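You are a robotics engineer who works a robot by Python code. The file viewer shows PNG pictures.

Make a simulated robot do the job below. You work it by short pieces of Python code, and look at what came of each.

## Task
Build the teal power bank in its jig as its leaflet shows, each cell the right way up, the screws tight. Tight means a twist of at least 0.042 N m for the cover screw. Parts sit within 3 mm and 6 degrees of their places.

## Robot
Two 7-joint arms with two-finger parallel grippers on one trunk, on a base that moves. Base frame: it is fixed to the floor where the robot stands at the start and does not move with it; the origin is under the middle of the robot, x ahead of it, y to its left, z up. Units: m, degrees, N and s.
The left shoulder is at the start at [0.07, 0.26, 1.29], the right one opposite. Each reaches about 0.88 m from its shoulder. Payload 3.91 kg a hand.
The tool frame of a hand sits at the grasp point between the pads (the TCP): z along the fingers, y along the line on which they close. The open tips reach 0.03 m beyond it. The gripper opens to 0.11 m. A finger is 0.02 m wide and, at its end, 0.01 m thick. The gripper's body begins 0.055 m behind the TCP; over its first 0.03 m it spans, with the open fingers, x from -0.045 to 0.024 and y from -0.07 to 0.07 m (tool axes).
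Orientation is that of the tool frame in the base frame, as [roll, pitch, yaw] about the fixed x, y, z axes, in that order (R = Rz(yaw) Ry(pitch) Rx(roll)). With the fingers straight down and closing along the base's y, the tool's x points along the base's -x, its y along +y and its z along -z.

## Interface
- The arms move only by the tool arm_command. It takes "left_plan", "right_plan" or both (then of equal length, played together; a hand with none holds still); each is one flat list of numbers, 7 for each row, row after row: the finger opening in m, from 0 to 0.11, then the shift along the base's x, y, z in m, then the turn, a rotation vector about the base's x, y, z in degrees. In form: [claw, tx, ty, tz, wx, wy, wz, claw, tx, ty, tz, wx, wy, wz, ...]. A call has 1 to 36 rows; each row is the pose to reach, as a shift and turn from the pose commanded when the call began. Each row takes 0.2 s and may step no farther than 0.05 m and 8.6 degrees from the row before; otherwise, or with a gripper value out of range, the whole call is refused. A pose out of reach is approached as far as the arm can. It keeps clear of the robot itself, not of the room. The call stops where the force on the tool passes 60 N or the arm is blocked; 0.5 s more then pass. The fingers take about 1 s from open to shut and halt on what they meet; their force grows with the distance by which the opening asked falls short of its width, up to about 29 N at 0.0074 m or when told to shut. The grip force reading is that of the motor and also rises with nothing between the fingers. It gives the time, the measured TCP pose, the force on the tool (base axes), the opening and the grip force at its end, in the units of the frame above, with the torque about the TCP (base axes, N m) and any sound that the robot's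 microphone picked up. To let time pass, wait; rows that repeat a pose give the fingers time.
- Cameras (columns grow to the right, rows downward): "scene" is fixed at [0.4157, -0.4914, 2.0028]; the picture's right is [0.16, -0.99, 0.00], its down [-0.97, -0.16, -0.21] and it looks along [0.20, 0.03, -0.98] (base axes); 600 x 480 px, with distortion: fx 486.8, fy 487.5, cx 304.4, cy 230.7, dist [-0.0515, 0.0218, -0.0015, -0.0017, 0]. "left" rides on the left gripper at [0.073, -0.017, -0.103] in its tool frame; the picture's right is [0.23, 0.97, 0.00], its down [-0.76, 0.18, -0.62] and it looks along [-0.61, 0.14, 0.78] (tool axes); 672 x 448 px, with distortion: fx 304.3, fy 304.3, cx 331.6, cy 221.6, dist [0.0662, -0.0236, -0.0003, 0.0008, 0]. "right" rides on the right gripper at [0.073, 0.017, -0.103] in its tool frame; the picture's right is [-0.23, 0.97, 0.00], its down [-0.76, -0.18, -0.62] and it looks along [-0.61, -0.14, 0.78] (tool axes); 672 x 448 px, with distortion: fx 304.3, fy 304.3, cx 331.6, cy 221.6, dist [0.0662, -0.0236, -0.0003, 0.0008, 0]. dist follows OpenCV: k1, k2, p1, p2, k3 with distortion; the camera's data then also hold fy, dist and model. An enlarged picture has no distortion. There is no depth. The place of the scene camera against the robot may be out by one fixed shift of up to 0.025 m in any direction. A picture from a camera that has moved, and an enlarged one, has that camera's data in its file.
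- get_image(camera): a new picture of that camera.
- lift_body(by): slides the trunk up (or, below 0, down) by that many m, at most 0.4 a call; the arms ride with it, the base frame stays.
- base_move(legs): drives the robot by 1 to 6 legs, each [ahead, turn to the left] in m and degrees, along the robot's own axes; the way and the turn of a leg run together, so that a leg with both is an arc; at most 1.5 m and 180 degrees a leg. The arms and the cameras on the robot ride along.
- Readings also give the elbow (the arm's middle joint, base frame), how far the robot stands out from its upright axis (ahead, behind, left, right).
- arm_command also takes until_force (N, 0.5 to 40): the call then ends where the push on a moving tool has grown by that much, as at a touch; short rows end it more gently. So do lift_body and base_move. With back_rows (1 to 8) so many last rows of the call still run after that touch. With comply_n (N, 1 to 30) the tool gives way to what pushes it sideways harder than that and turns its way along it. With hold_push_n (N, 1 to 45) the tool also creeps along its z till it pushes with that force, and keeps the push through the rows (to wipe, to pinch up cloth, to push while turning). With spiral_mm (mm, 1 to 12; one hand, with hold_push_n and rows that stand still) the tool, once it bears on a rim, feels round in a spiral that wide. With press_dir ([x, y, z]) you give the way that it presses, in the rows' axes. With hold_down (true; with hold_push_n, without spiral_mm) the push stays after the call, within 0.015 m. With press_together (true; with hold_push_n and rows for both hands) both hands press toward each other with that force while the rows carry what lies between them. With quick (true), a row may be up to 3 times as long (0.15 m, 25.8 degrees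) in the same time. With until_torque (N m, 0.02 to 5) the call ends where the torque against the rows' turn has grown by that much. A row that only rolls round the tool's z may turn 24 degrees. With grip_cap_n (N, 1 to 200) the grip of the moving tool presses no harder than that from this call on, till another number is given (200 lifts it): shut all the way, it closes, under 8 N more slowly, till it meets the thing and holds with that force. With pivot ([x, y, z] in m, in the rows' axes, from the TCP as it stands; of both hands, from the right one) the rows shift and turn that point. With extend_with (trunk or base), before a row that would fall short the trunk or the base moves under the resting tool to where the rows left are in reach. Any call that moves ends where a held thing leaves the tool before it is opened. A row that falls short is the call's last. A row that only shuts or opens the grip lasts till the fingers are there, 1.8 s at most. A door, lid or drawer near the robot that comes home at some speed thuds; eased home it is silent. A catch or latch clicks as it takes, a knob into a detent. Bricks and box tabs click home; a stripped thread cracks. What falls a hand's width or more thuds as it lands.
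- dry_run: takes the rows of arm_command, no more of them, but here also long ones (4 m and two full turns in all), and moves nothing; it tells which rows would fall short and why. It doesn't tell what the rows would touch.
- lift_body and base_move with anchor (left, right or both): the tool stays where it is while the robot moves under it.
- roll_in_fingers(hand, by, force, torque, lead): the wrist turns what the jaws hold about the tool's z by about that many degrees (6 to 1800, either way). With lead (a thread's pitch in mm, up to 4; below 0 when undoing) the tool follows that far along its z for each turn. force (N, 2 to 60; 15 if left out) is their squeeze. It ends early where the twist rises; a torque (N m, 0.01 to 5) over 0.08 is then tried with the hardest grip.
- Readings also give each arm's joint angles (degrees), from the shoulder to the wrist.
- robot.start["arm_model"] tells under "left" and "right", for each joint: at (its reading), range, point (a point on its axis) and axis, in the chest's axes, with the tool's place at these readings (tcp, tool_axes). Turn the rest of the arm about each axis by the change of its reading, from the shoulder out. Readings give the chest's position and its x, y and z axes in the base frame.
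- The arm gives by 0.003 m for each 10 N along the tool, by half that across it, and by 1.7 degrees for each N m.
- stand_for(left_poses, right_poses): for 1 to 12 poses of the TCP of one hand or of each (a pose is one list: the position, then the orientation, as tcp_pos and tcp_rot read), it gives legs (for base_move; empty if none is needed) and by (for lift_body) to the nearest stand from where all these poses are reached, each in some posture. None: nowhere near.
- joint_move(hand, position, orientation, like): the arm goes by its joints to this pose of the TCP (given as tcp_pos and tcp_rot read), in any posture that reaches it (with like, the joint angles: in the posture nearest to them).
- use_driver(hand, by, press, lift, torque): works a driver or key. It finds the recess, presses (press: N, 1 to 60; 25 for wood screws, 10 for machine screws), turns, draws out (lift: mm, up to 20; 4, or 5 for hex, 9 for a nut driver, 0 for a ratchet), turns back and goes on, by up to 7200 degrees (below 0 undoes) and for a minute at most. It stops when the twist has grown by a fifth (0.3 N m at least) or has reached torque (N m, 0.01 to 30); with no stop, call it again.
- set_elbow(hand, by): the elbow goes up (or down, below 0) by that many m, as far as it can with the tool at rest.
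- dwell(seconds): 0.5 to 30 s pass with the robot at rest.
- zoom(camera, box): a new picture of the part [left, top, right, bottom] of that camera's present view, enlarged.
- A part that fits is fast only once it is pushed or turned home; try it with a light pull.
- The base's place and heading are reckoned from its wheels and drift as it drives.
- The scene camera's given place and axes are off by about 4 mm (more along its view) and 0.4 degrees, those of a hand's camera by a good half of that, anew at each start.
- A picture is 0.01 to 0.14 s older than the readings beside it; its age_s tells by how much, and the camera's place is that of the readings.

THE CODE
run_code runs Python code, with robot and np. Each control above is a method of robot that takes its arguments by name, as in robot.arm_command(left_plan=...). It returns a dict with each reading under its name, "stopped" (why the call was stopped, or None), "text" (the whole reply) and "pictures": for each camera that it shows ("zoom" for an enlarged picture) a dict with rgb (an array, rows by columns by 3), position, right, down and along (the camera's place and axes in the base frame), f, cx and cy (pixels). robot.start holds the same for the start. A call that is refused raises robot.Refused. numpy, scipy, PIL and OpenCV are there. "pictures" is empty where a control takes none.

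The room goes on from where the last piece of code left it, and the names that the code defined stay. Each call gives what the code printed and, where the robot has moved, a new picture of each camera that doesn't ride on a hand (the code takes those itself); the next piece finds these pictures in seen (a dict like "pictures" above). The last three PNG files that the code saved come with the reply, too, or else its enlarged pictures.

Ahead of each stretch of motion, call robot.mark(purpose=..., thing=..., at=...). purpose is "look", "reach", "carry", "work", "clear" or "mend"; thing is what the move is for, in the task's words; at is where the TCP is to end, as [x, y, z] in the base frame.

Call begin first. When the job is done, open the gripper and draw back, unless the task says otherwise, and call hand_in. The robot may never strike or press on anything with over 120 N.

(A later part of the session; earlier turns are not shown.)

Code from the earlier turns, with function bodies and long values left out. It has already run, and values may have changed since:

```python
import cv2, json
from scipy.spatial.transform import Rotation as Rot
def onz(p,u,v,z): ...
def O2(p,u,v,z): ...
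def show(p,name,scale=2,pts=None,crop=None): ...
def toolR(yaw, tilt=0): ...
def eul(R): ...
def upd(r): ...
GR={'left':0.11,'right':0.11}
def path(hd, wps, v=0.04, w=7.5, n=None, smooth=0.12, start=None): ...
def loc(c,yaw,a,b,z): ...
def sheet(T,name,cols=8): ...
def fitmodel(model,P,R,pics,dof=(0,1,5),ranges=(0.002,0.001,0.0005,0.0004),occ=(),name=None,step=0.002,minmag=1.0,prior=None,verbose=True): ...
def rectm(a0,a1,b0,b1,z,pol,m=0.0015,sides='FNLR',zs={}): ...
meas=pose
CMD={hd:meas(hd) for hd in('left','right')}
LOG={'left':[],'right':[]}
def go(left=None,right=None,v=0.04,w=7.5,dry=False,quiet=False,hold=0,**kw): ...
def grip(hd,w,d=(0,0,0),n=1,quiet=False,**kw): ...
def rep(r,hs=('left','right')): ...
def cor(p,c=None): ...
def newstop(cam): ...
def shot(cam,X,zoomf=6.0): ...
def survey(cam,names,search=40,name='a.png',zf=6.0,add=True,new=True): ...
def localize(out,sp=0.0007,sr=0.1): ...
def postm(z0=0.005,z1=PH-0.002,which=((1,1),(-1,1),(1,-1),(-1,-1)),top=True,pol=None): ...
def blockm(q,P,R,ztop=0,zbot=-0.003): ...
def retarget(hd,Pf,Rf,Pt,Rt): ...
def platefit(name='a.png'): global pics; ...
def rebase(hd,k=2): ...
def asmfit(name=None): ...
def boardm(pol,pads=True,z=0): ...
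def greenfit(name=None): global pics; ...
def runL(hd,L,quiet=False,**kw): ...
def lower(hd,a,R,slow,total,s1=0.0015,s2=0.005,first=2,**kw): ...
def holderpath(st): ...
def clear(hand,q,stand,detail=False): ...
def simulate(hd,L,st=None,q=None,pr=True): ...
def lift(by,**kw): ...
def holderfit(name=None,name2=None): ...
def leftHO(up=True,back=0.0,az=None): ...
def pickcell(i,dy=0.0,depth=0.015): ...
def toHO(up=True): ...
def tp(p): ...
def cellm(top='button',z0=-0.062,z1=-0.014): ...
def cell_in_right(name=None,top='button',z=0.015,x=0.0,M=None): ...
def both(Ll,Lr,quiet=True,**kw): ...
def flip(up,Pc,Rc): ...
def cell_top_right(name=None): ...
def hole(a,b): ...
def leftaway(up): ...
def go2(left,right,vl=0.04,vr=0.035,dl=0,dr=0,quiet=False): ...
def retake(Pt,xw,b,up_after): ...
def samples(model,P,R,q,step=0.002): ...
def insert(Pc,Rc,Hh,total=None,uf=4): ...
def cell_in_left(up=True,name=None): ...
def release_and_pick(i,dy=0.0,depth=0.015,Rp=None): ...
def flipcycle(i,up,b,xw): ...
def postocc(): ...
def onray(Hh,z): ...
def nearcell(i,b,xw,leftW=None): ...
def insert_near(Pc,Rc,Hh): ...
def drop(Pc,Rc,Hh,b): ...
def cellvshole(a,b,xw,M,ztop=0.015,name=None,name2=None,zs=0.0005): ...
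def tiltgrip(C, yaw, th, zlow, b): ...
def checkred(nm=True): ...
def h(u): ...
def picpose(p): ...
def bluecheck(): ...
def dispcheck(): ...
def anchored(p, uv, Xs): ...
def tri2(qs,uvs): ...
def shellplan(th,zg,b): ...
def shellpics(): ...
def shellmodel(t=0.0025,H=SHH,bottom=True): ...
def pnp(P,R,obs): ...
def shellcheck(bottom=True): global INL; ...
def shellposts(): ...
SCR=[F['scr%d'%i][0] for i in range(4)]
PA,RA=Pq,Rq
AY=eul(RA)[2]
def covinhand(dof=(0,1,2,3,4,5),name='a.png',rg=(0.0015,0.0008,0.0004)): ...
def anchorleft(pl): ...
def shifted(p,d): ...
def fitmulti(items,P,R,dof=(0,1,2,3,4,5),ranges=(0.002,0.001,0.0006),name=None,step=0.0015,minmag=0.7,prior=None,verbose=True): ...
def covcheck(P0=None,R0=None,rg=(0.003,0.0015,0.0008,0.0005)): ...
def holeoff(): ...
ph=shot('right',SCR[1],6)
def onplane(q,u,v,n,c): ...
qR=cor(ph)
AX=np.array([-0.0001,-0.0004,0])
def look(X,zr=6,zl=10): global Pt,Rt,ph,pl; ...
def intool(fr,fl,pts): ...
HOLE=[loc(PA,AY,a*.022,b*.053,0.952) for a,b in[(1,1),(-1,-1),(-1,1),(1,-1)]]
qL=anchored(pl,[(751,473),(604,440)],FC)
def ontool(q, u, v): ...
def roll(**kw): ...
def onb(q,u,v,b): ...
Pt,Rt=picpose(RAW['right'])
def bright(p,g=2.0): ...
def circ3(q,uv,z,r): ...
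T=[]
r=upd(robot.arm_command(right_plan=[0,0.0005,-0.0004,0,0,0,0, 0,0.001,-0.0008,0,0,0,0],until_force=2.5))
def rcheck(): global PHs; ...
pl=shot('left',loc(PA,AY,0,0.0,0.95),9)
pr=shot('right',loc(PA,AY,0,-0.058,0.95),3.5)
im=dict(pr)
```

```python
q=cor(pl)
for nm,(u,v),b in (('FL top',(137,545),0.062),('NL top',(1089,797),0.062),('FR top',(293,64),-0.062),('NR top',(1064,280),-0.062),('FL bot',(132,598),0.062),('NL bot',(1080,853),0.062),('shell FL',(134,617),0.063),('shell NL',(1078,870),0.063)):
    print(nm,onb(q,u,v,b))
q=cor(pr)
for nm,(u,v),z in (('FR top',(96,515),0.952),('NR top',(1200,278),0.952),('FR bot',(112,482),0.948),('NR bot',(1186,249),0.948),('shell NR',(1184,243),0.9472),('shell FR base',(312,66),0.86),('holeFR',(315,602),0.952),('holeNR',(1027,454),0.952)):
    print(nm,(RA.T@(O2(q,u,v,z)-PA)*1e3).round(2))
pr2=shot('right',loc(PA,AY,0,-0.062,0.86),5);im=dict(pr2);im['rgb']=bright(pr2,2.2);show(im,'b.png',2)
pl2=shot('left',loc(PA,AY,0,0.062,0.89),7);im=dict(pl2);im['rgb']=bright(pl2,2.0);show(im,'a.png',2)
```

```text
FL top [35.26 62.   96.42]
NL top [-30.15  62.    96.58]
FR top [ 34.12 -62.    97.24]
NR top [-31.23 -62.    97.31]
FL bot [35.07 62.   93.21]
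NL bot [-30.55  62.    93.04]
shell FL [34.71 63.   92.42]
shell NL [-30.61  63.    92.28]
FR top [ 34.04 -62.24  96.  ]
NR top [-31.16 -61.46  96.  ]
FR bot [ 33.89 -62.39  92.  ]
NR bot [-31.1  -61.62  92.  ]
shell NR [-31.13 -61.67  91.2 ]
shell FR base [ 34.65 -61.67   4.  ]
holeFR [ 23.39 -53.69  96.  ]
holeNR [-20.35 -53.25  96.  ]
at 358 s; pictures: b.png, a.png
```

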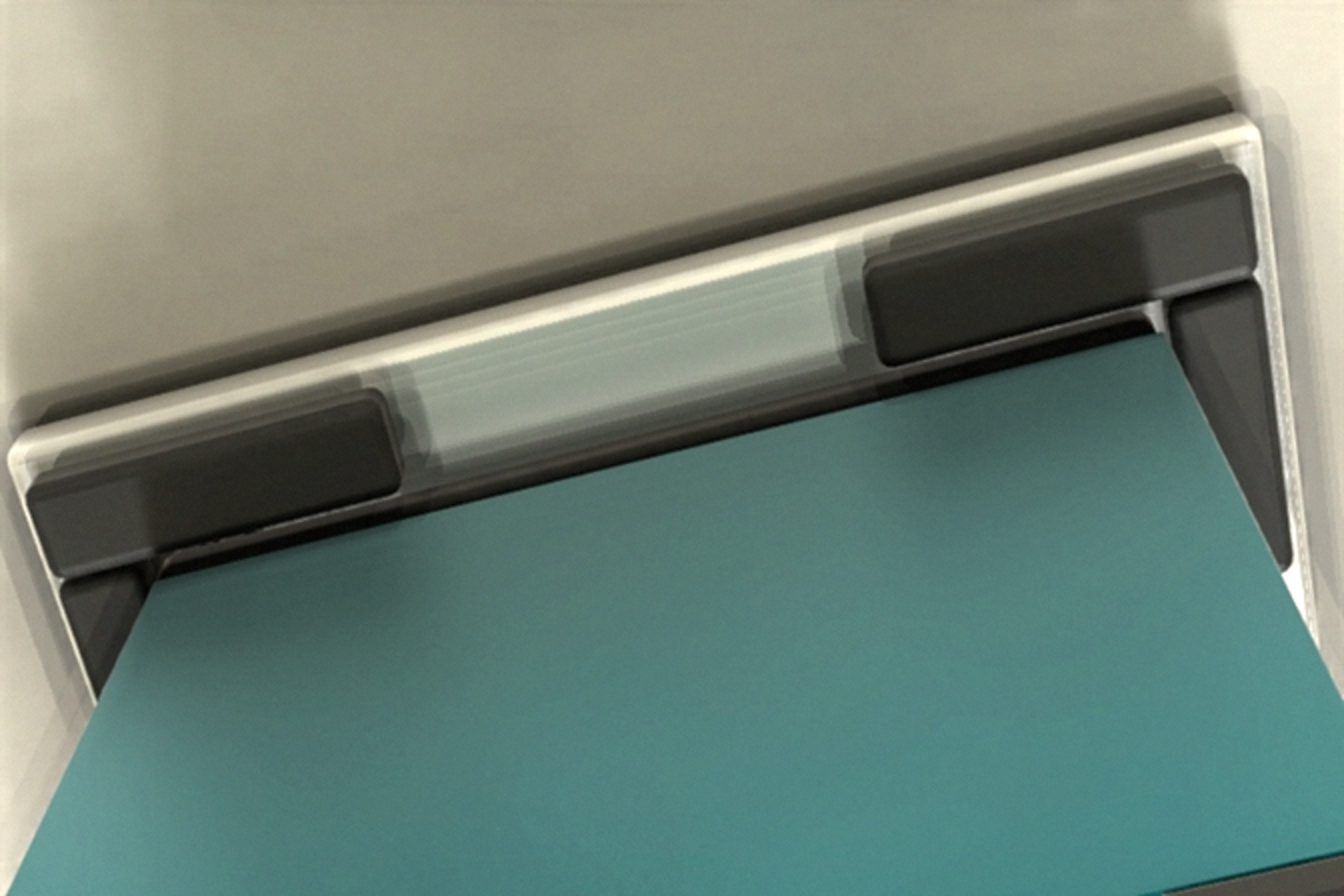

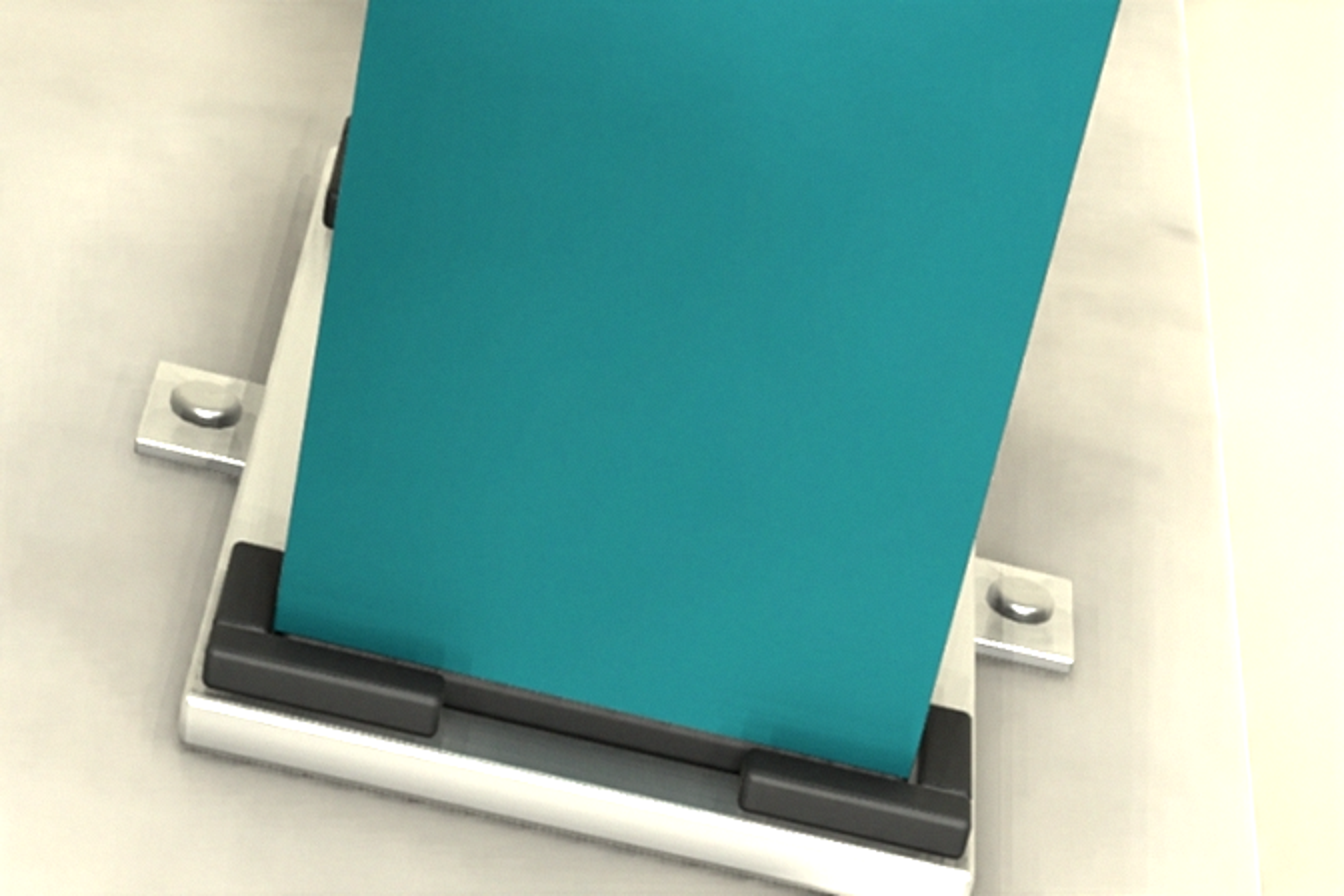

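```python
robot.mark(purpose='mend',thing='black cover',at=[0.5595,-0.4412,0.9701])
r=grip('right',0.078)
newstop('right');newstop('left')
pl=shot('left',loc(PA,AY,0,0.0,0.95),9);im=dict(pl);im['rgb']=bright(pl,1.8);show(im,'a.png',2)
pr=shot('right',loc(PA,AY,0,-0.058,0.95),3.5);im=dict(pr);im['rgb']=bright(pr,1.8);show(im,'b.png',2)
T=[]
for X in (HOLE[3],HOLE[1]):
    p_=shot('right',np.array(X),14);T.append(bright(p_,2.5))
for X in (loc(PA,AY,0.033,-0.062,0.949),loc(PA,AY,-0.033,-0.062,0.949)):
    p_=shot('right',np.array(X),12);T.append(bright(p_,2.0))
sheet(T,'c.png',2)
```

```text
t 358.8 stopped: None
  right [0.5596, -0.4413, 0.97] [179.8, -0.1, -92.0] F [-0.6, 0.7, 0.1] M [0.0, 0.0, 0.0] w 0.0779 g 0.0
     q [94.2, 37.9, -117.6, 118.4, -66.3, -8.6, 70.7] {'shelf': 0.158, 'back': 0.304, 'wall': 0.133, 'bench': 0.174}
at 359 s; pictures: scene, a.png, b.png, c.png
```

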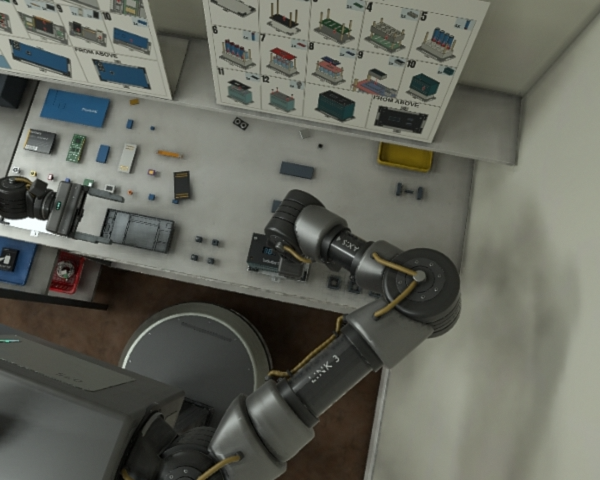

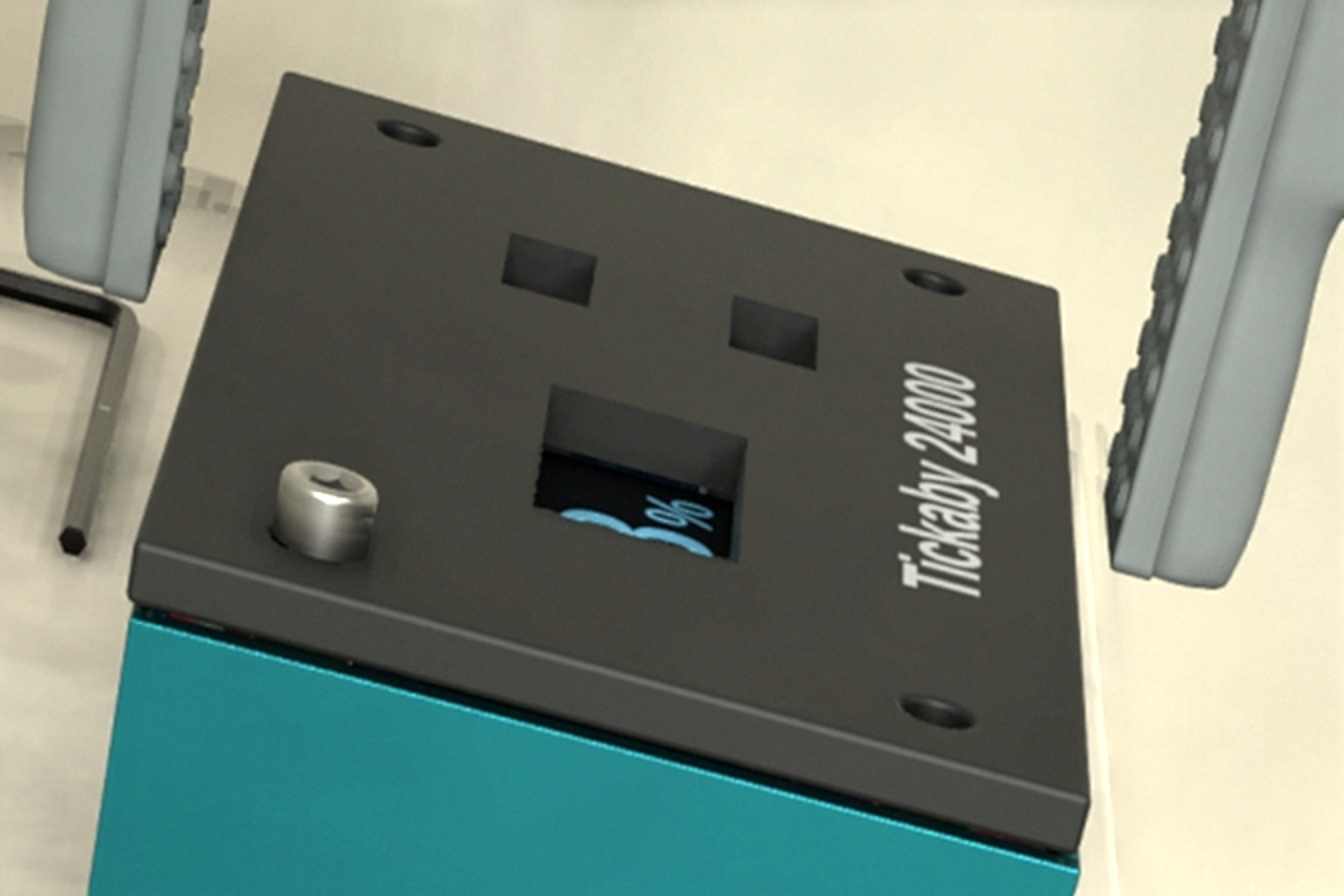

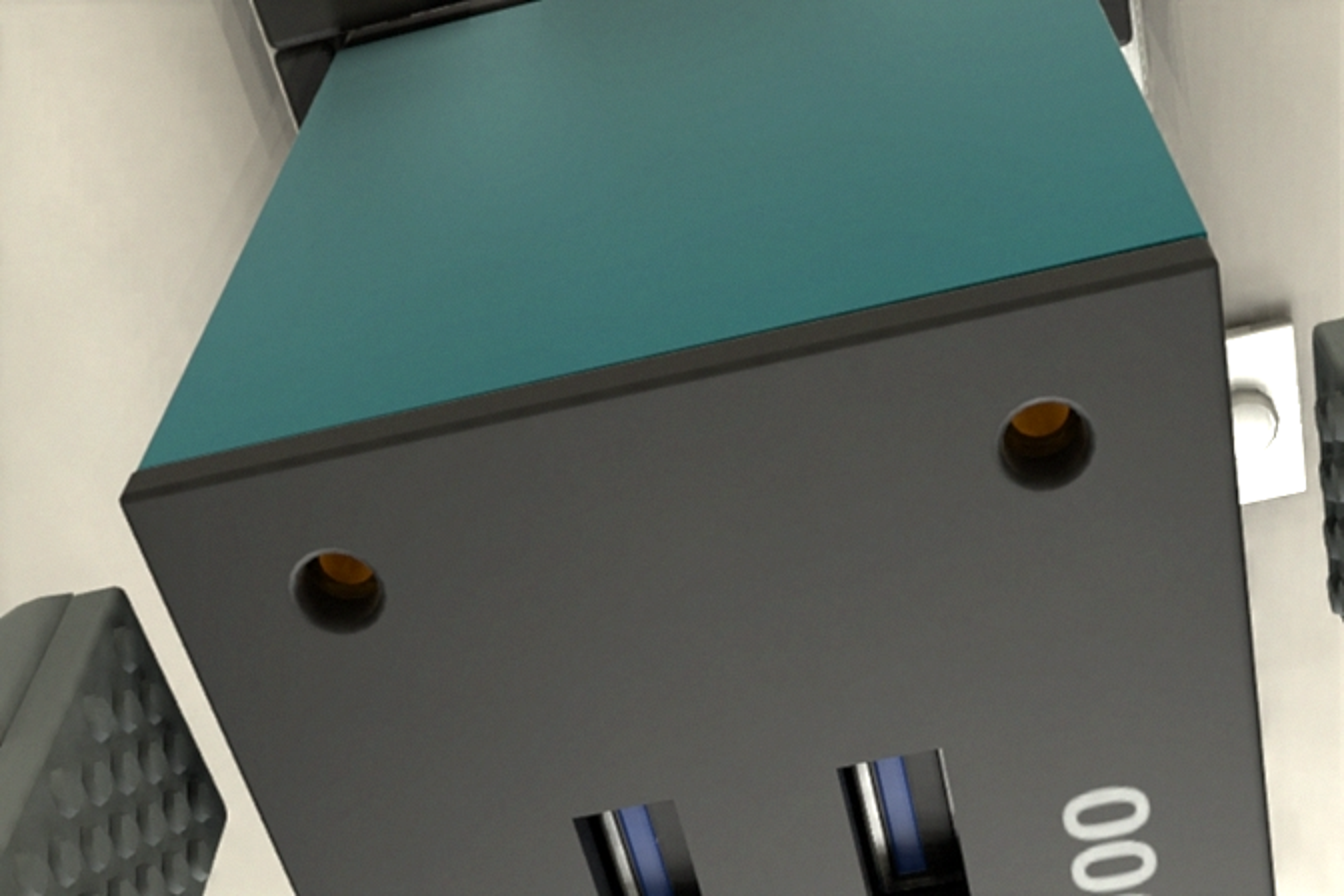

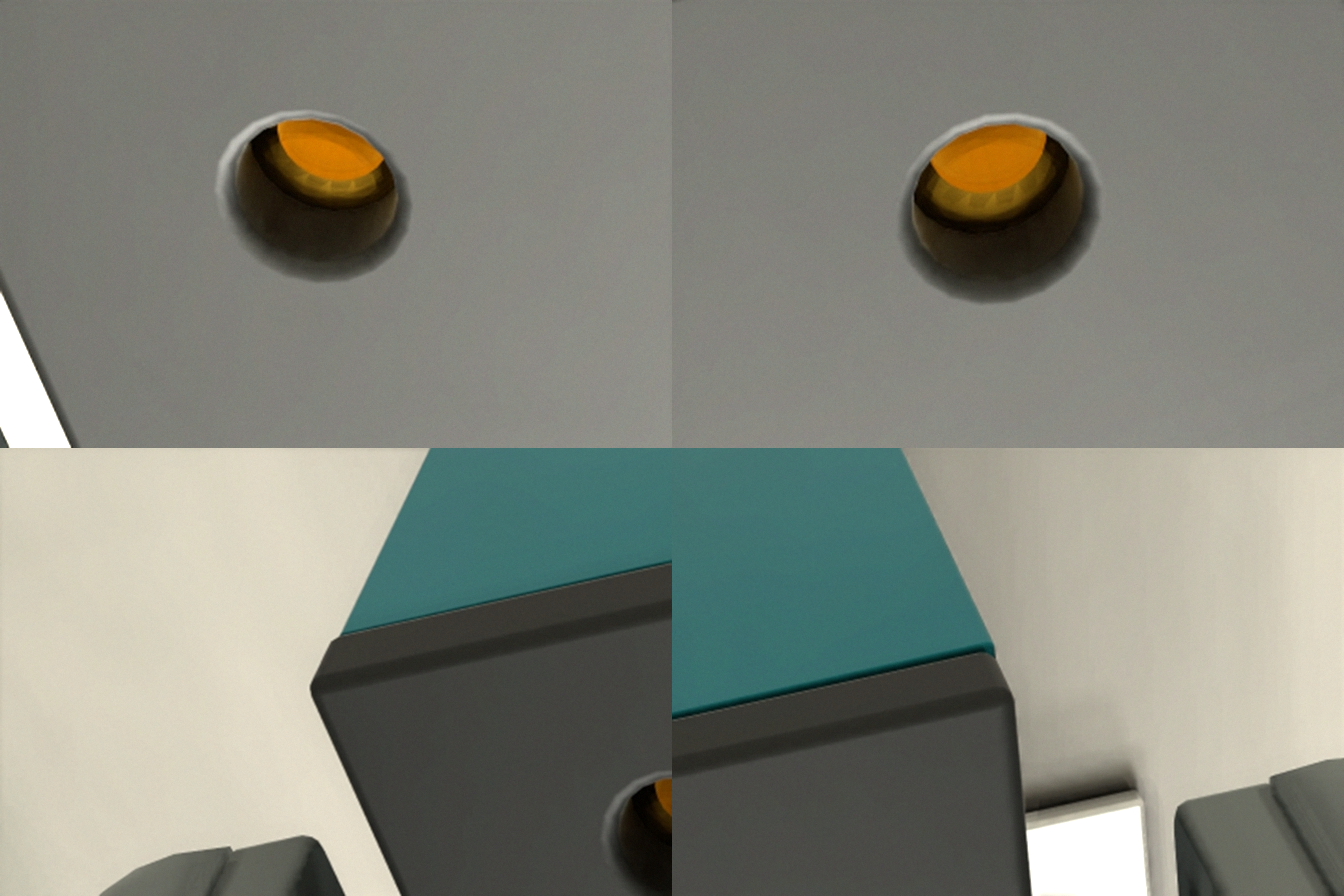

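```python
RN=toolR(-92)
print(CMD['right'][0],eul(CMD['right'][1]),meas('right')[0],eul(meas('right')[1]))
print(np.array(LOG['right'][-12:]).round(1))
S=np.array(SCR[2][:2])
W=[((0.5585,-0.425,0.992),RN,0.078),((0.556,-0.37,1.0),RN,0.06),((0.54,-0.26,0.985),RN,0.018),((S[0]-0.0015,S[1],0.935),RN,0.018),((S[0]-0.0015,S[1],0.902),RN,0.018)]
for p_,R_,g_ in path('right',W,0.04,start=CMD['right']): print(p_.round(4),round(g_,4))
go(right=W,dry=True);
```

```text
[ 0.5577 -0.4416  0.97  ] [np.float64(-179.92037023947933), np.float64(0.6030417360208505), np.float64(-91.9399715879956)] [ 0.5596 -0.4413  0.97  ] [np.float64(179.79999999999998), np.float64(-0.1000000000000065), np.float64(-92.0)]
[[ 2.1 -1.6 -0.4  0.1  0.3  0.2]
 [ 1.8  0.4 -0.2  0.1  0.3  0.2]
 [ 3.4  0.8 -0.   0.2  0.3  0.2]
 [ 1.   0.5  0.8  0.   0.3  0.1]
 [ 3.  -0.2 -0.   0.1  0.3 -0. ]
 [ 2.4  1.1  0.4 -0.1  0.3  0.1]
 [ 2.5  0.8  1.1  0.   0.3  0.1]
 [ 1.8  0.1  0.9 -0.1  0.3  0.1]
 [ 2.   0.1  1.  -0.1  0.3  0.1]
 [ 2.4  0.1 -0.2 -0.1 -0.   0.2]
 [ 2.6 -0.7  1.  -0.7  0.1  0. ]
 [ 2.  -0.2  1.7 -0.7  0.3 -0.1]]
[ 0.558  -0.4358  0.9777] 0.078
[ 0.5577 -0.4128  0.9913] 0.0745
[ 0.5558 -0.3762  0.9976] 0.062
[ 0.5514 -0.3383  0.9957] 0.0479
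[ 0.5459 -0.3006  0.9905] 0.0335
[ 0.5406 -0.2643  0.982 ] 0.0191
[ 0.5359 -0.2326  0.9626] 0.018
[ 0.5322 -0.2074  0.9364] 0.018
[ 0.5309 -0.1988  0.9116] 0.018
[ 0.5309 -0.1988  0.902 ] 0.018
10 rows: every row is in reach
sim right [  82.   -0. -116.  108.  -67.  -15.  100.] err 0.0000 min margin 14 {'shelf': 0.154, 'back': 0.3, 'wall': 0.134, 'bench': 0.105}
at 359 s; pictures: scene
```

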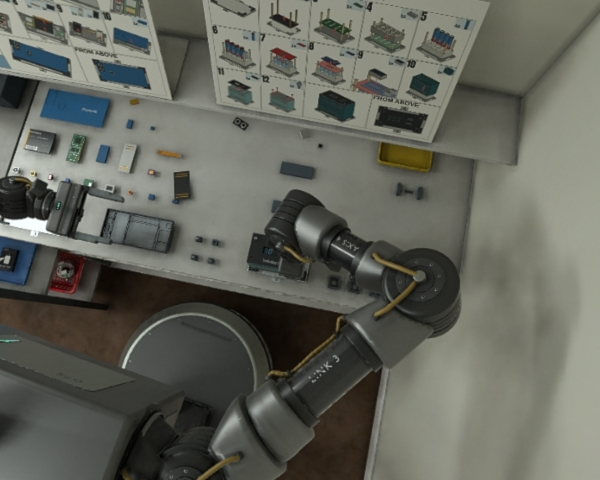

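```python
robot.mark(purpose='reach',thing='cover screw',at=[float(S[0]),float(S[1]),0.895])
W=[((0.5583,-0.428,0.997),RN,0.078),((0.556,-0.38,1.005),RN,0.07),((0.54,-0.26,0.987),RN,0.018),((S[0]-0.002,S[1],0.935),RN,0.018),((S[0]-0.002,S[1],0.903),RN,0.018)]
go(right=W,grip_cap_n=200)
look(0,zr=6,zl=8)
```

```text
right meas-cmd [ 2.   -0.51  0.3  -1.    0.14 -0.1 ]
t 361.3 stopped: None
  right [0.5324, -0.1993, 0.9033] [179.9, -1.0, -92.1] F [0.3, -0.9, 0.0] M [-0.04, 0.01, 0.03] w 0.0184 g 0.0
     q [83.2, -1.1, -116.8, 107.5, -67.4, -14.1, 100.4] {'shelf': 0.157, 'back': 0.303, 'wall': 0.37, 'bench': 0.107}
at 361 s; pictures: scene, a.png, b.png
```

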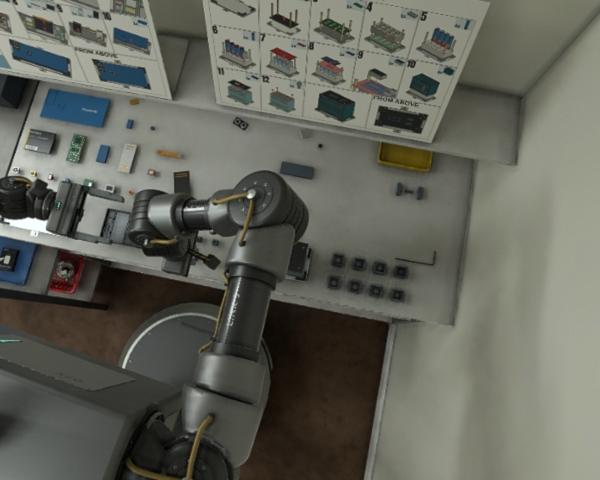

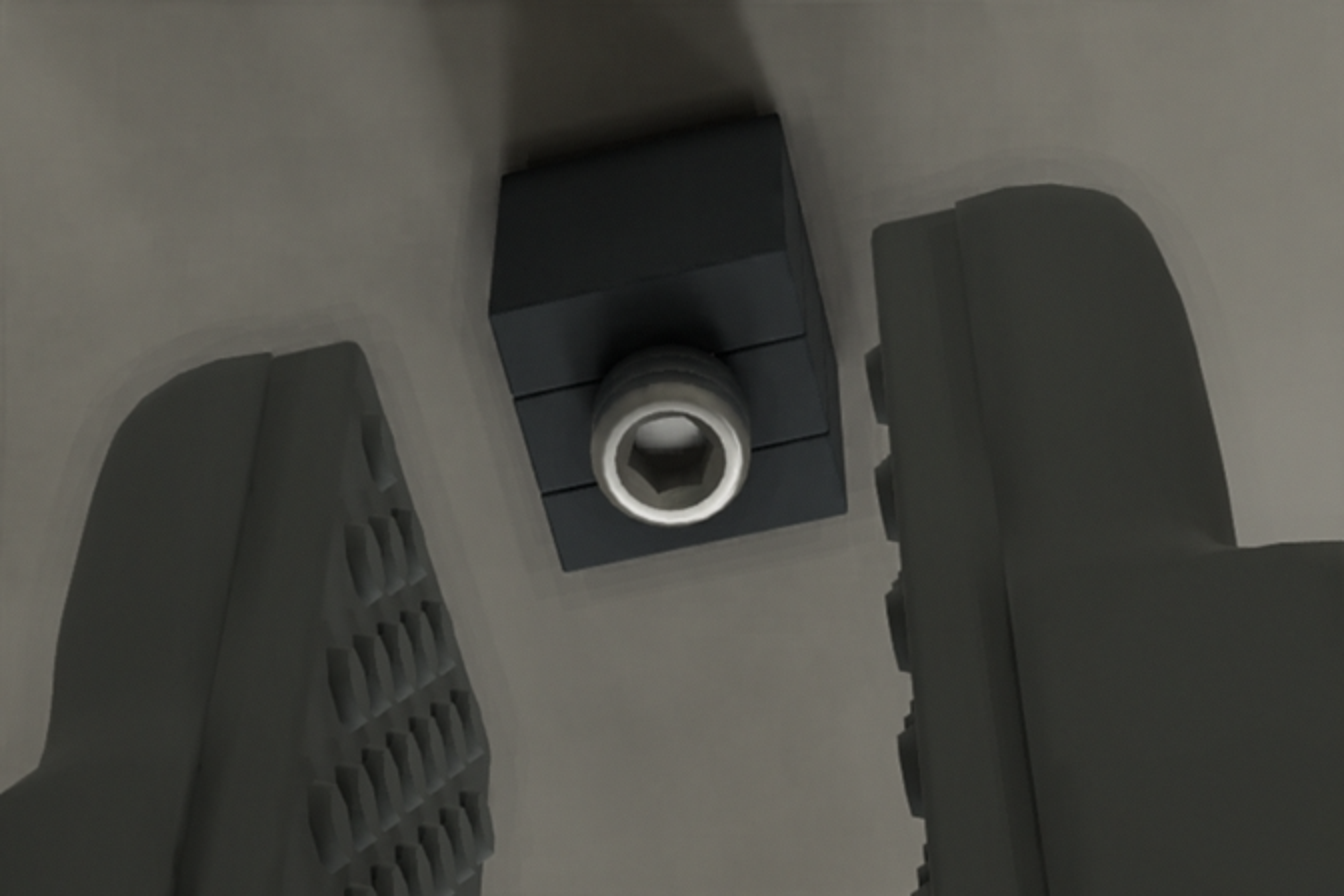

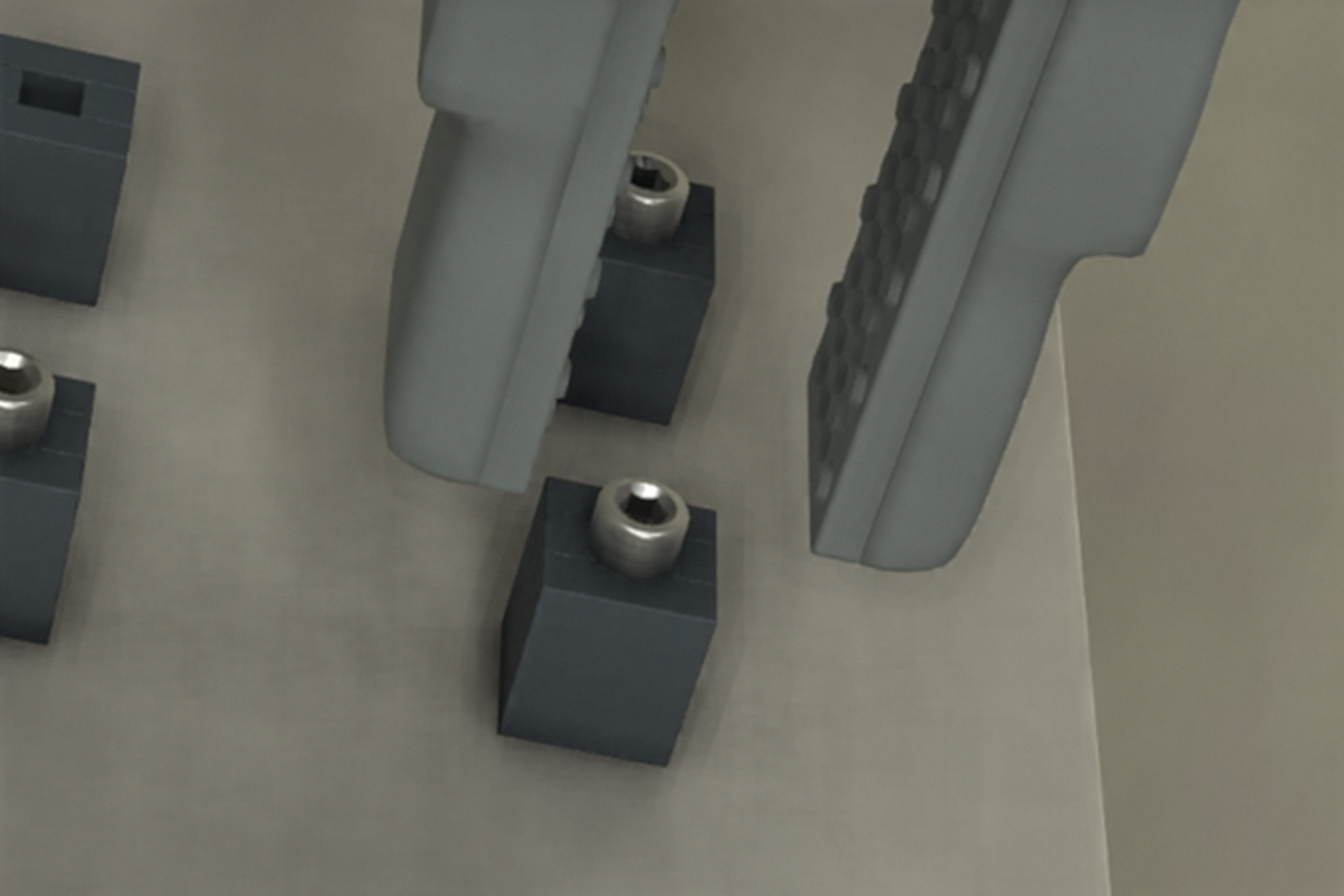

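```python
print(AX)
def intool2(fr,fl,pts):
    # right camera sees the +x corners, left camera the -x corners: mirror them
    global qL,qR
    qt=cor(tp(ph));C=[onplane(qt,u,v,(0,0,1),0.0298) for u,v in fr];print('corners',(np.array(C)*1e3).round(2).tolist())
    FC=[Pt+Rt@np.array([2*AX[0]-c[0],c[1],c[2]]) for c in C];qL=anchored(pl,fl,FC);qR=cor(ph);out=[]
    print('left shift',((qL['position']-cor(pl)['position'])*1e3).round(2))
    for nm,ur,ul in pts:
        X=Rt.T@(tri2([qL,qR],[ul,ur])-Pt)-AX;print(nm,(X*1e3).round(2));out.append(X)
    return out
o=intool2([(357,342),(873,230)],[(525,491),(812,553)],[('head',(673,456),(645,504)),('blockcorner',(846,511),(714,620)),('blockcorner2',(565,572),(541,585)),('b3',(490,315),(547,478))])
print(Pt,eul(Rt))
print(Rt.T@(onz(qR,h(673),h(456),0.8674)-Pt)*1e3)
```

```text
[-0.0001 -0.0004  0.    ]
corners [[9.84, -10.51, 29.8], [9.81, 9.72, 29.8]]
left shift [0.46 3.03 0.  ]
head [-0.83 -0.24 35.85]
blockcorner [-7.14  5.85 39.71]
blockcorner2 [-7.23 -6.62 39.65]
b3 [ 5.07 -6.56 39.96]
[ 0.5326 -0.1989  0.9026] [np.float64(179.86012899527933), np.float64(-0.9605592410750279), np.float64(-92.11191049253102)]
[-0.6178 -0.5161 35.2406]
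at 361 s; pictures: none, as the robot has not moved
```

```python
Rx=lambda a: Rot.from_euler('x',a,degrees=True).as_matrix()
RNc=Rx(0.85)@RN
P0=CMD['right'][0]
go(right=[(P0+[0.0002,0.0003,-0.0078],RNc,0.013)],v=0.01)
look(0,zr=6,zl=12)
```

```text
right meas-cmd [ 3.7  -0.71 -0.2  -1.14  0.21 -0.2 ]
t 362.0 stopped: None
  right [0.5343, -0.1992, 0.895] [179.8, -0.3, -92.2] F [0.8, -0.1, -0.6] M [-0.01, -0.01, 0.03] w 0.0126 g 0.1
     q [82.1, -0.5, -117.0, 106.5, -66.3, -14.8, 98.8] {'shelf': 0.158, 'back': 0.304, 'wall': 0.367, 'bench': 0.099}
at 362 s; pictures: scene, a.png, b.png
```

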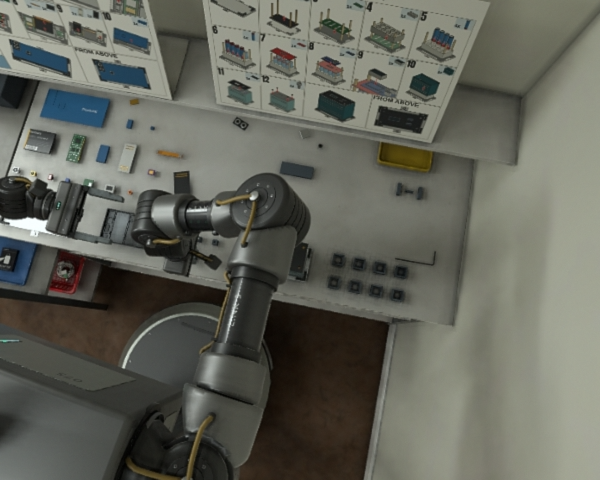

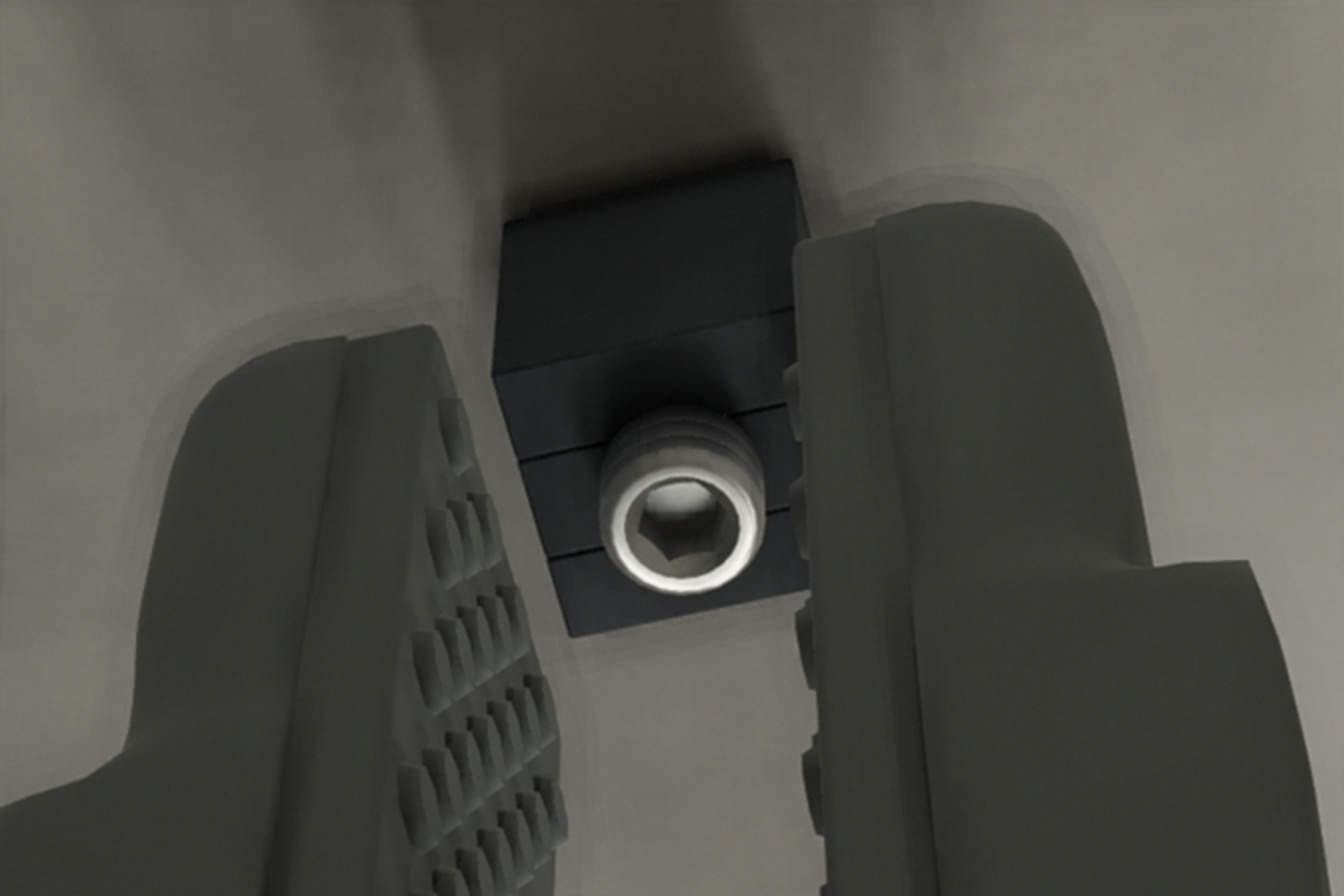

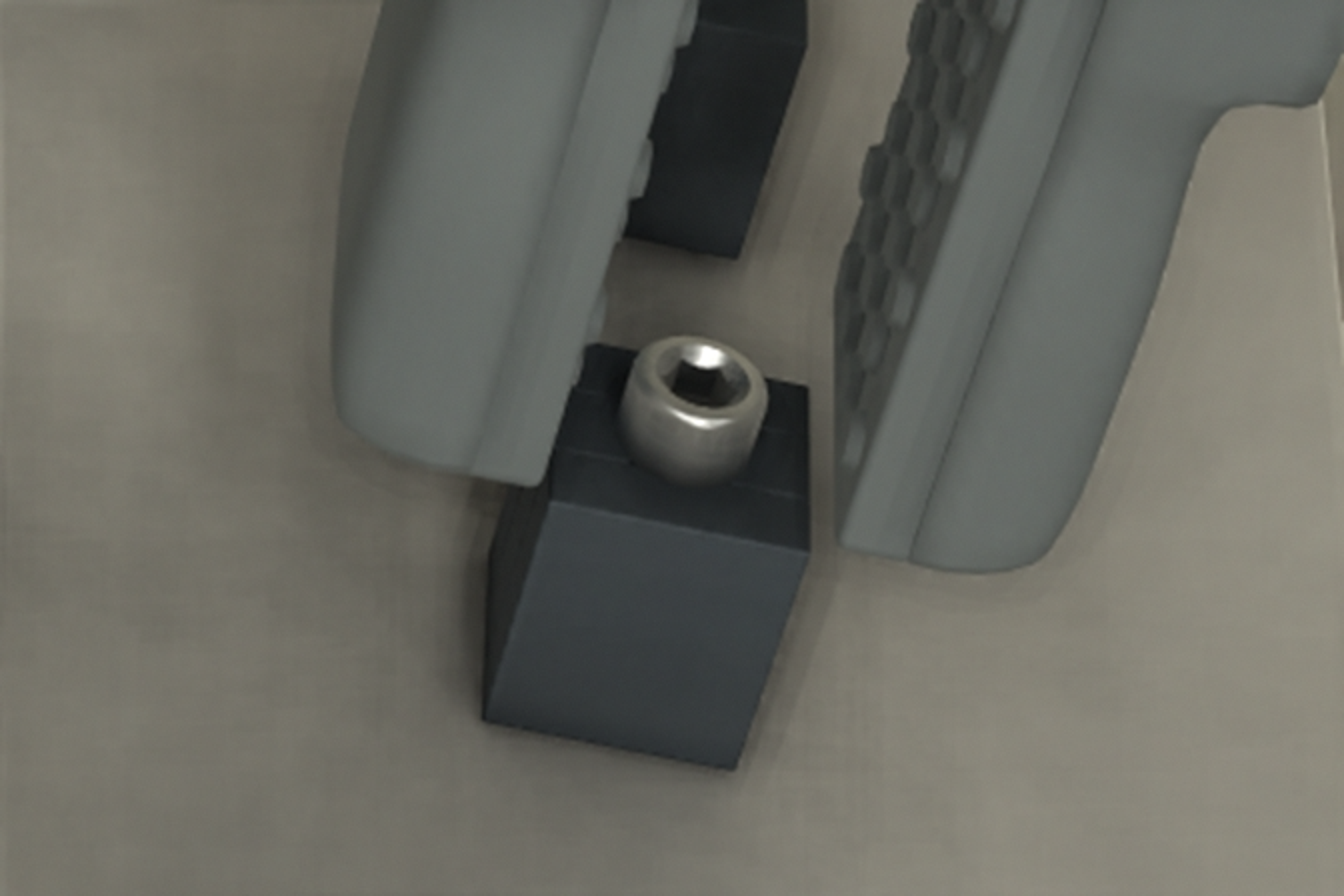

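```python
o=intool2([(434,325),(795,245)],[(541,487),(839,544)],[('head',(684,526),(702,377)),('blockcorner2',(570,637),(553,502))])
print(Pt,eul(Rt))
```

```text
corners [[9.85, -7.43, 29.8], [9.89, 6.73, 29.8]]
left shift [1.01 5.46 0.  ]
head [-0.4   0.34 29.13]
blockcorner2 [-6.71 -5.9  33.2 ]
[ 0.5335 -0.1979  0.8946] [np.float64(179.83417148226178), np.float64(-0.21858872738947258), np.float64(-92.09822411200234)]
at 362 s; pictures: none, as the robot has not moved
```

```python
d=np.array([-0.0003,0.0003,-0.0018])
r=upd(robot.arm_command(right_plan=[0.013,*d,0,0,0, 0.001,*d,0,0,0]));GR['right']=0.001;CMD['right']=(CMD['right'][0]+d,CMD['right'][1]);rep(r,('right',))
look(0,zr=6,zl=12)
```

```text
t 362.9 stopped: None
  right [0.533, -0.198, 0.8933] [179.7, 0.2, -92.1] F [0.6, 0.2, 3.4] M [0.02, -0.07, -0.02] w 0.0057 g 29.1
     q [81.9, -0.3, -117.0, 106.4, -65.9, -15.0, 98.3] {'shelf': 0.159, 'back': 0.305, 'wall': 0.366, 'bench': 0.098}
at 363 s; pictures: scene, a.png, b.png
```

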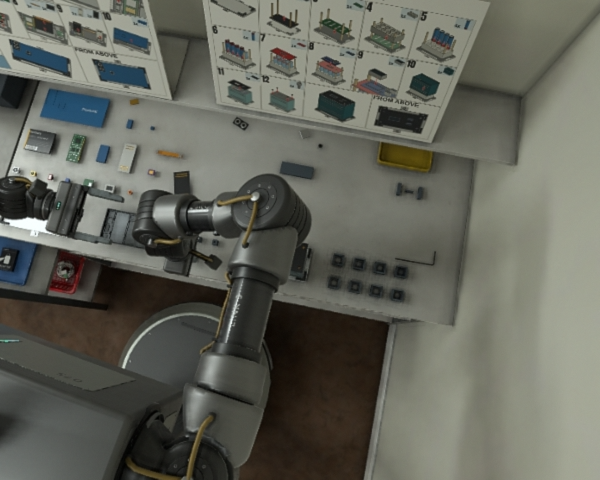

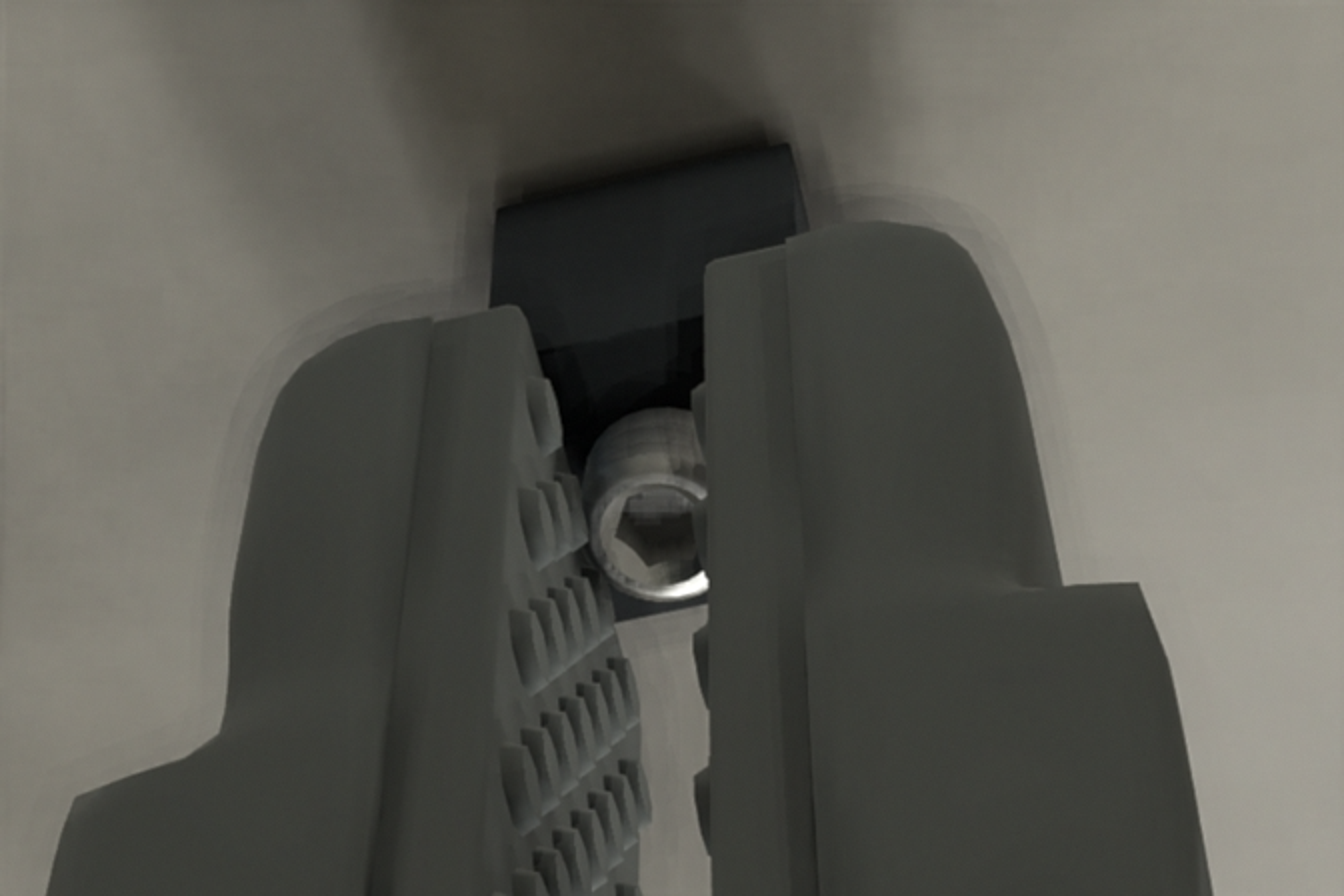

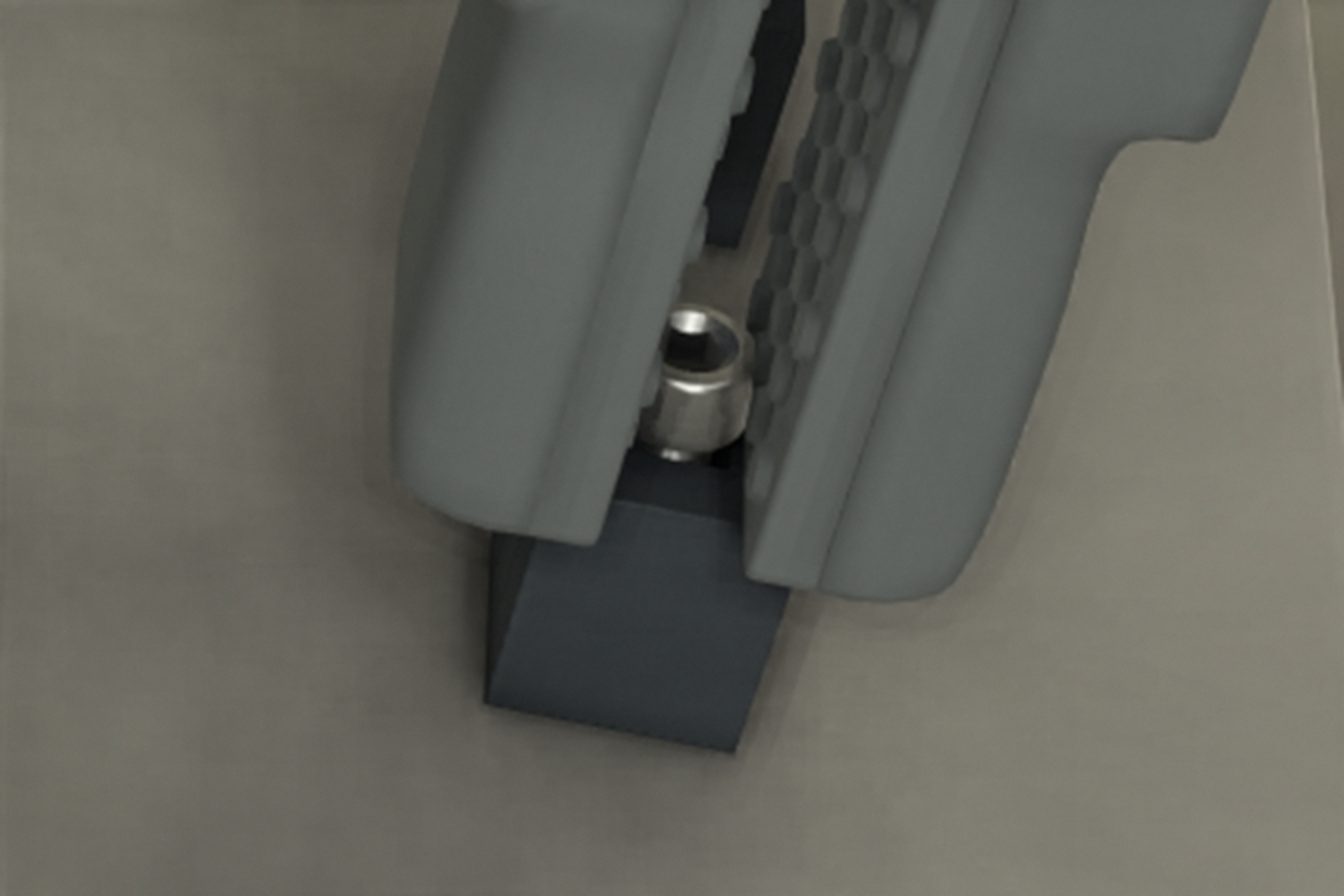

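```python
o=intool2([(519,305),(706,263)],[(597,545),(746,576)],[('head',(668,534),(692,343))])
print(Pt,eul(Rt))
im=dict(pl);p_=shot('left',Pt+Rt@[0,0,0.03],30);p_['rgb']=bright(p_,1.8);show(p_,'b.png',2)
p_=shot('right',Pt+Rt@[0,0,0.029],16);p_['rgb']=bright(p_,1.8);show(p_,'a.png',2)
```

```text
corners [[9.9, -4.05, 29.8], [9.95, 3.29, 29.8]]
left shift [0.04 1.91 0.  ]
head [ 1.3  -0.   25.72]
[ 0.5331 -0.1984  0.8937] [np.float64(179.70568359471656), np.float64(0.25376526221632606), np.float64(-92.13705021887242)]
at 363 s; pictures: b.png, a.png
```

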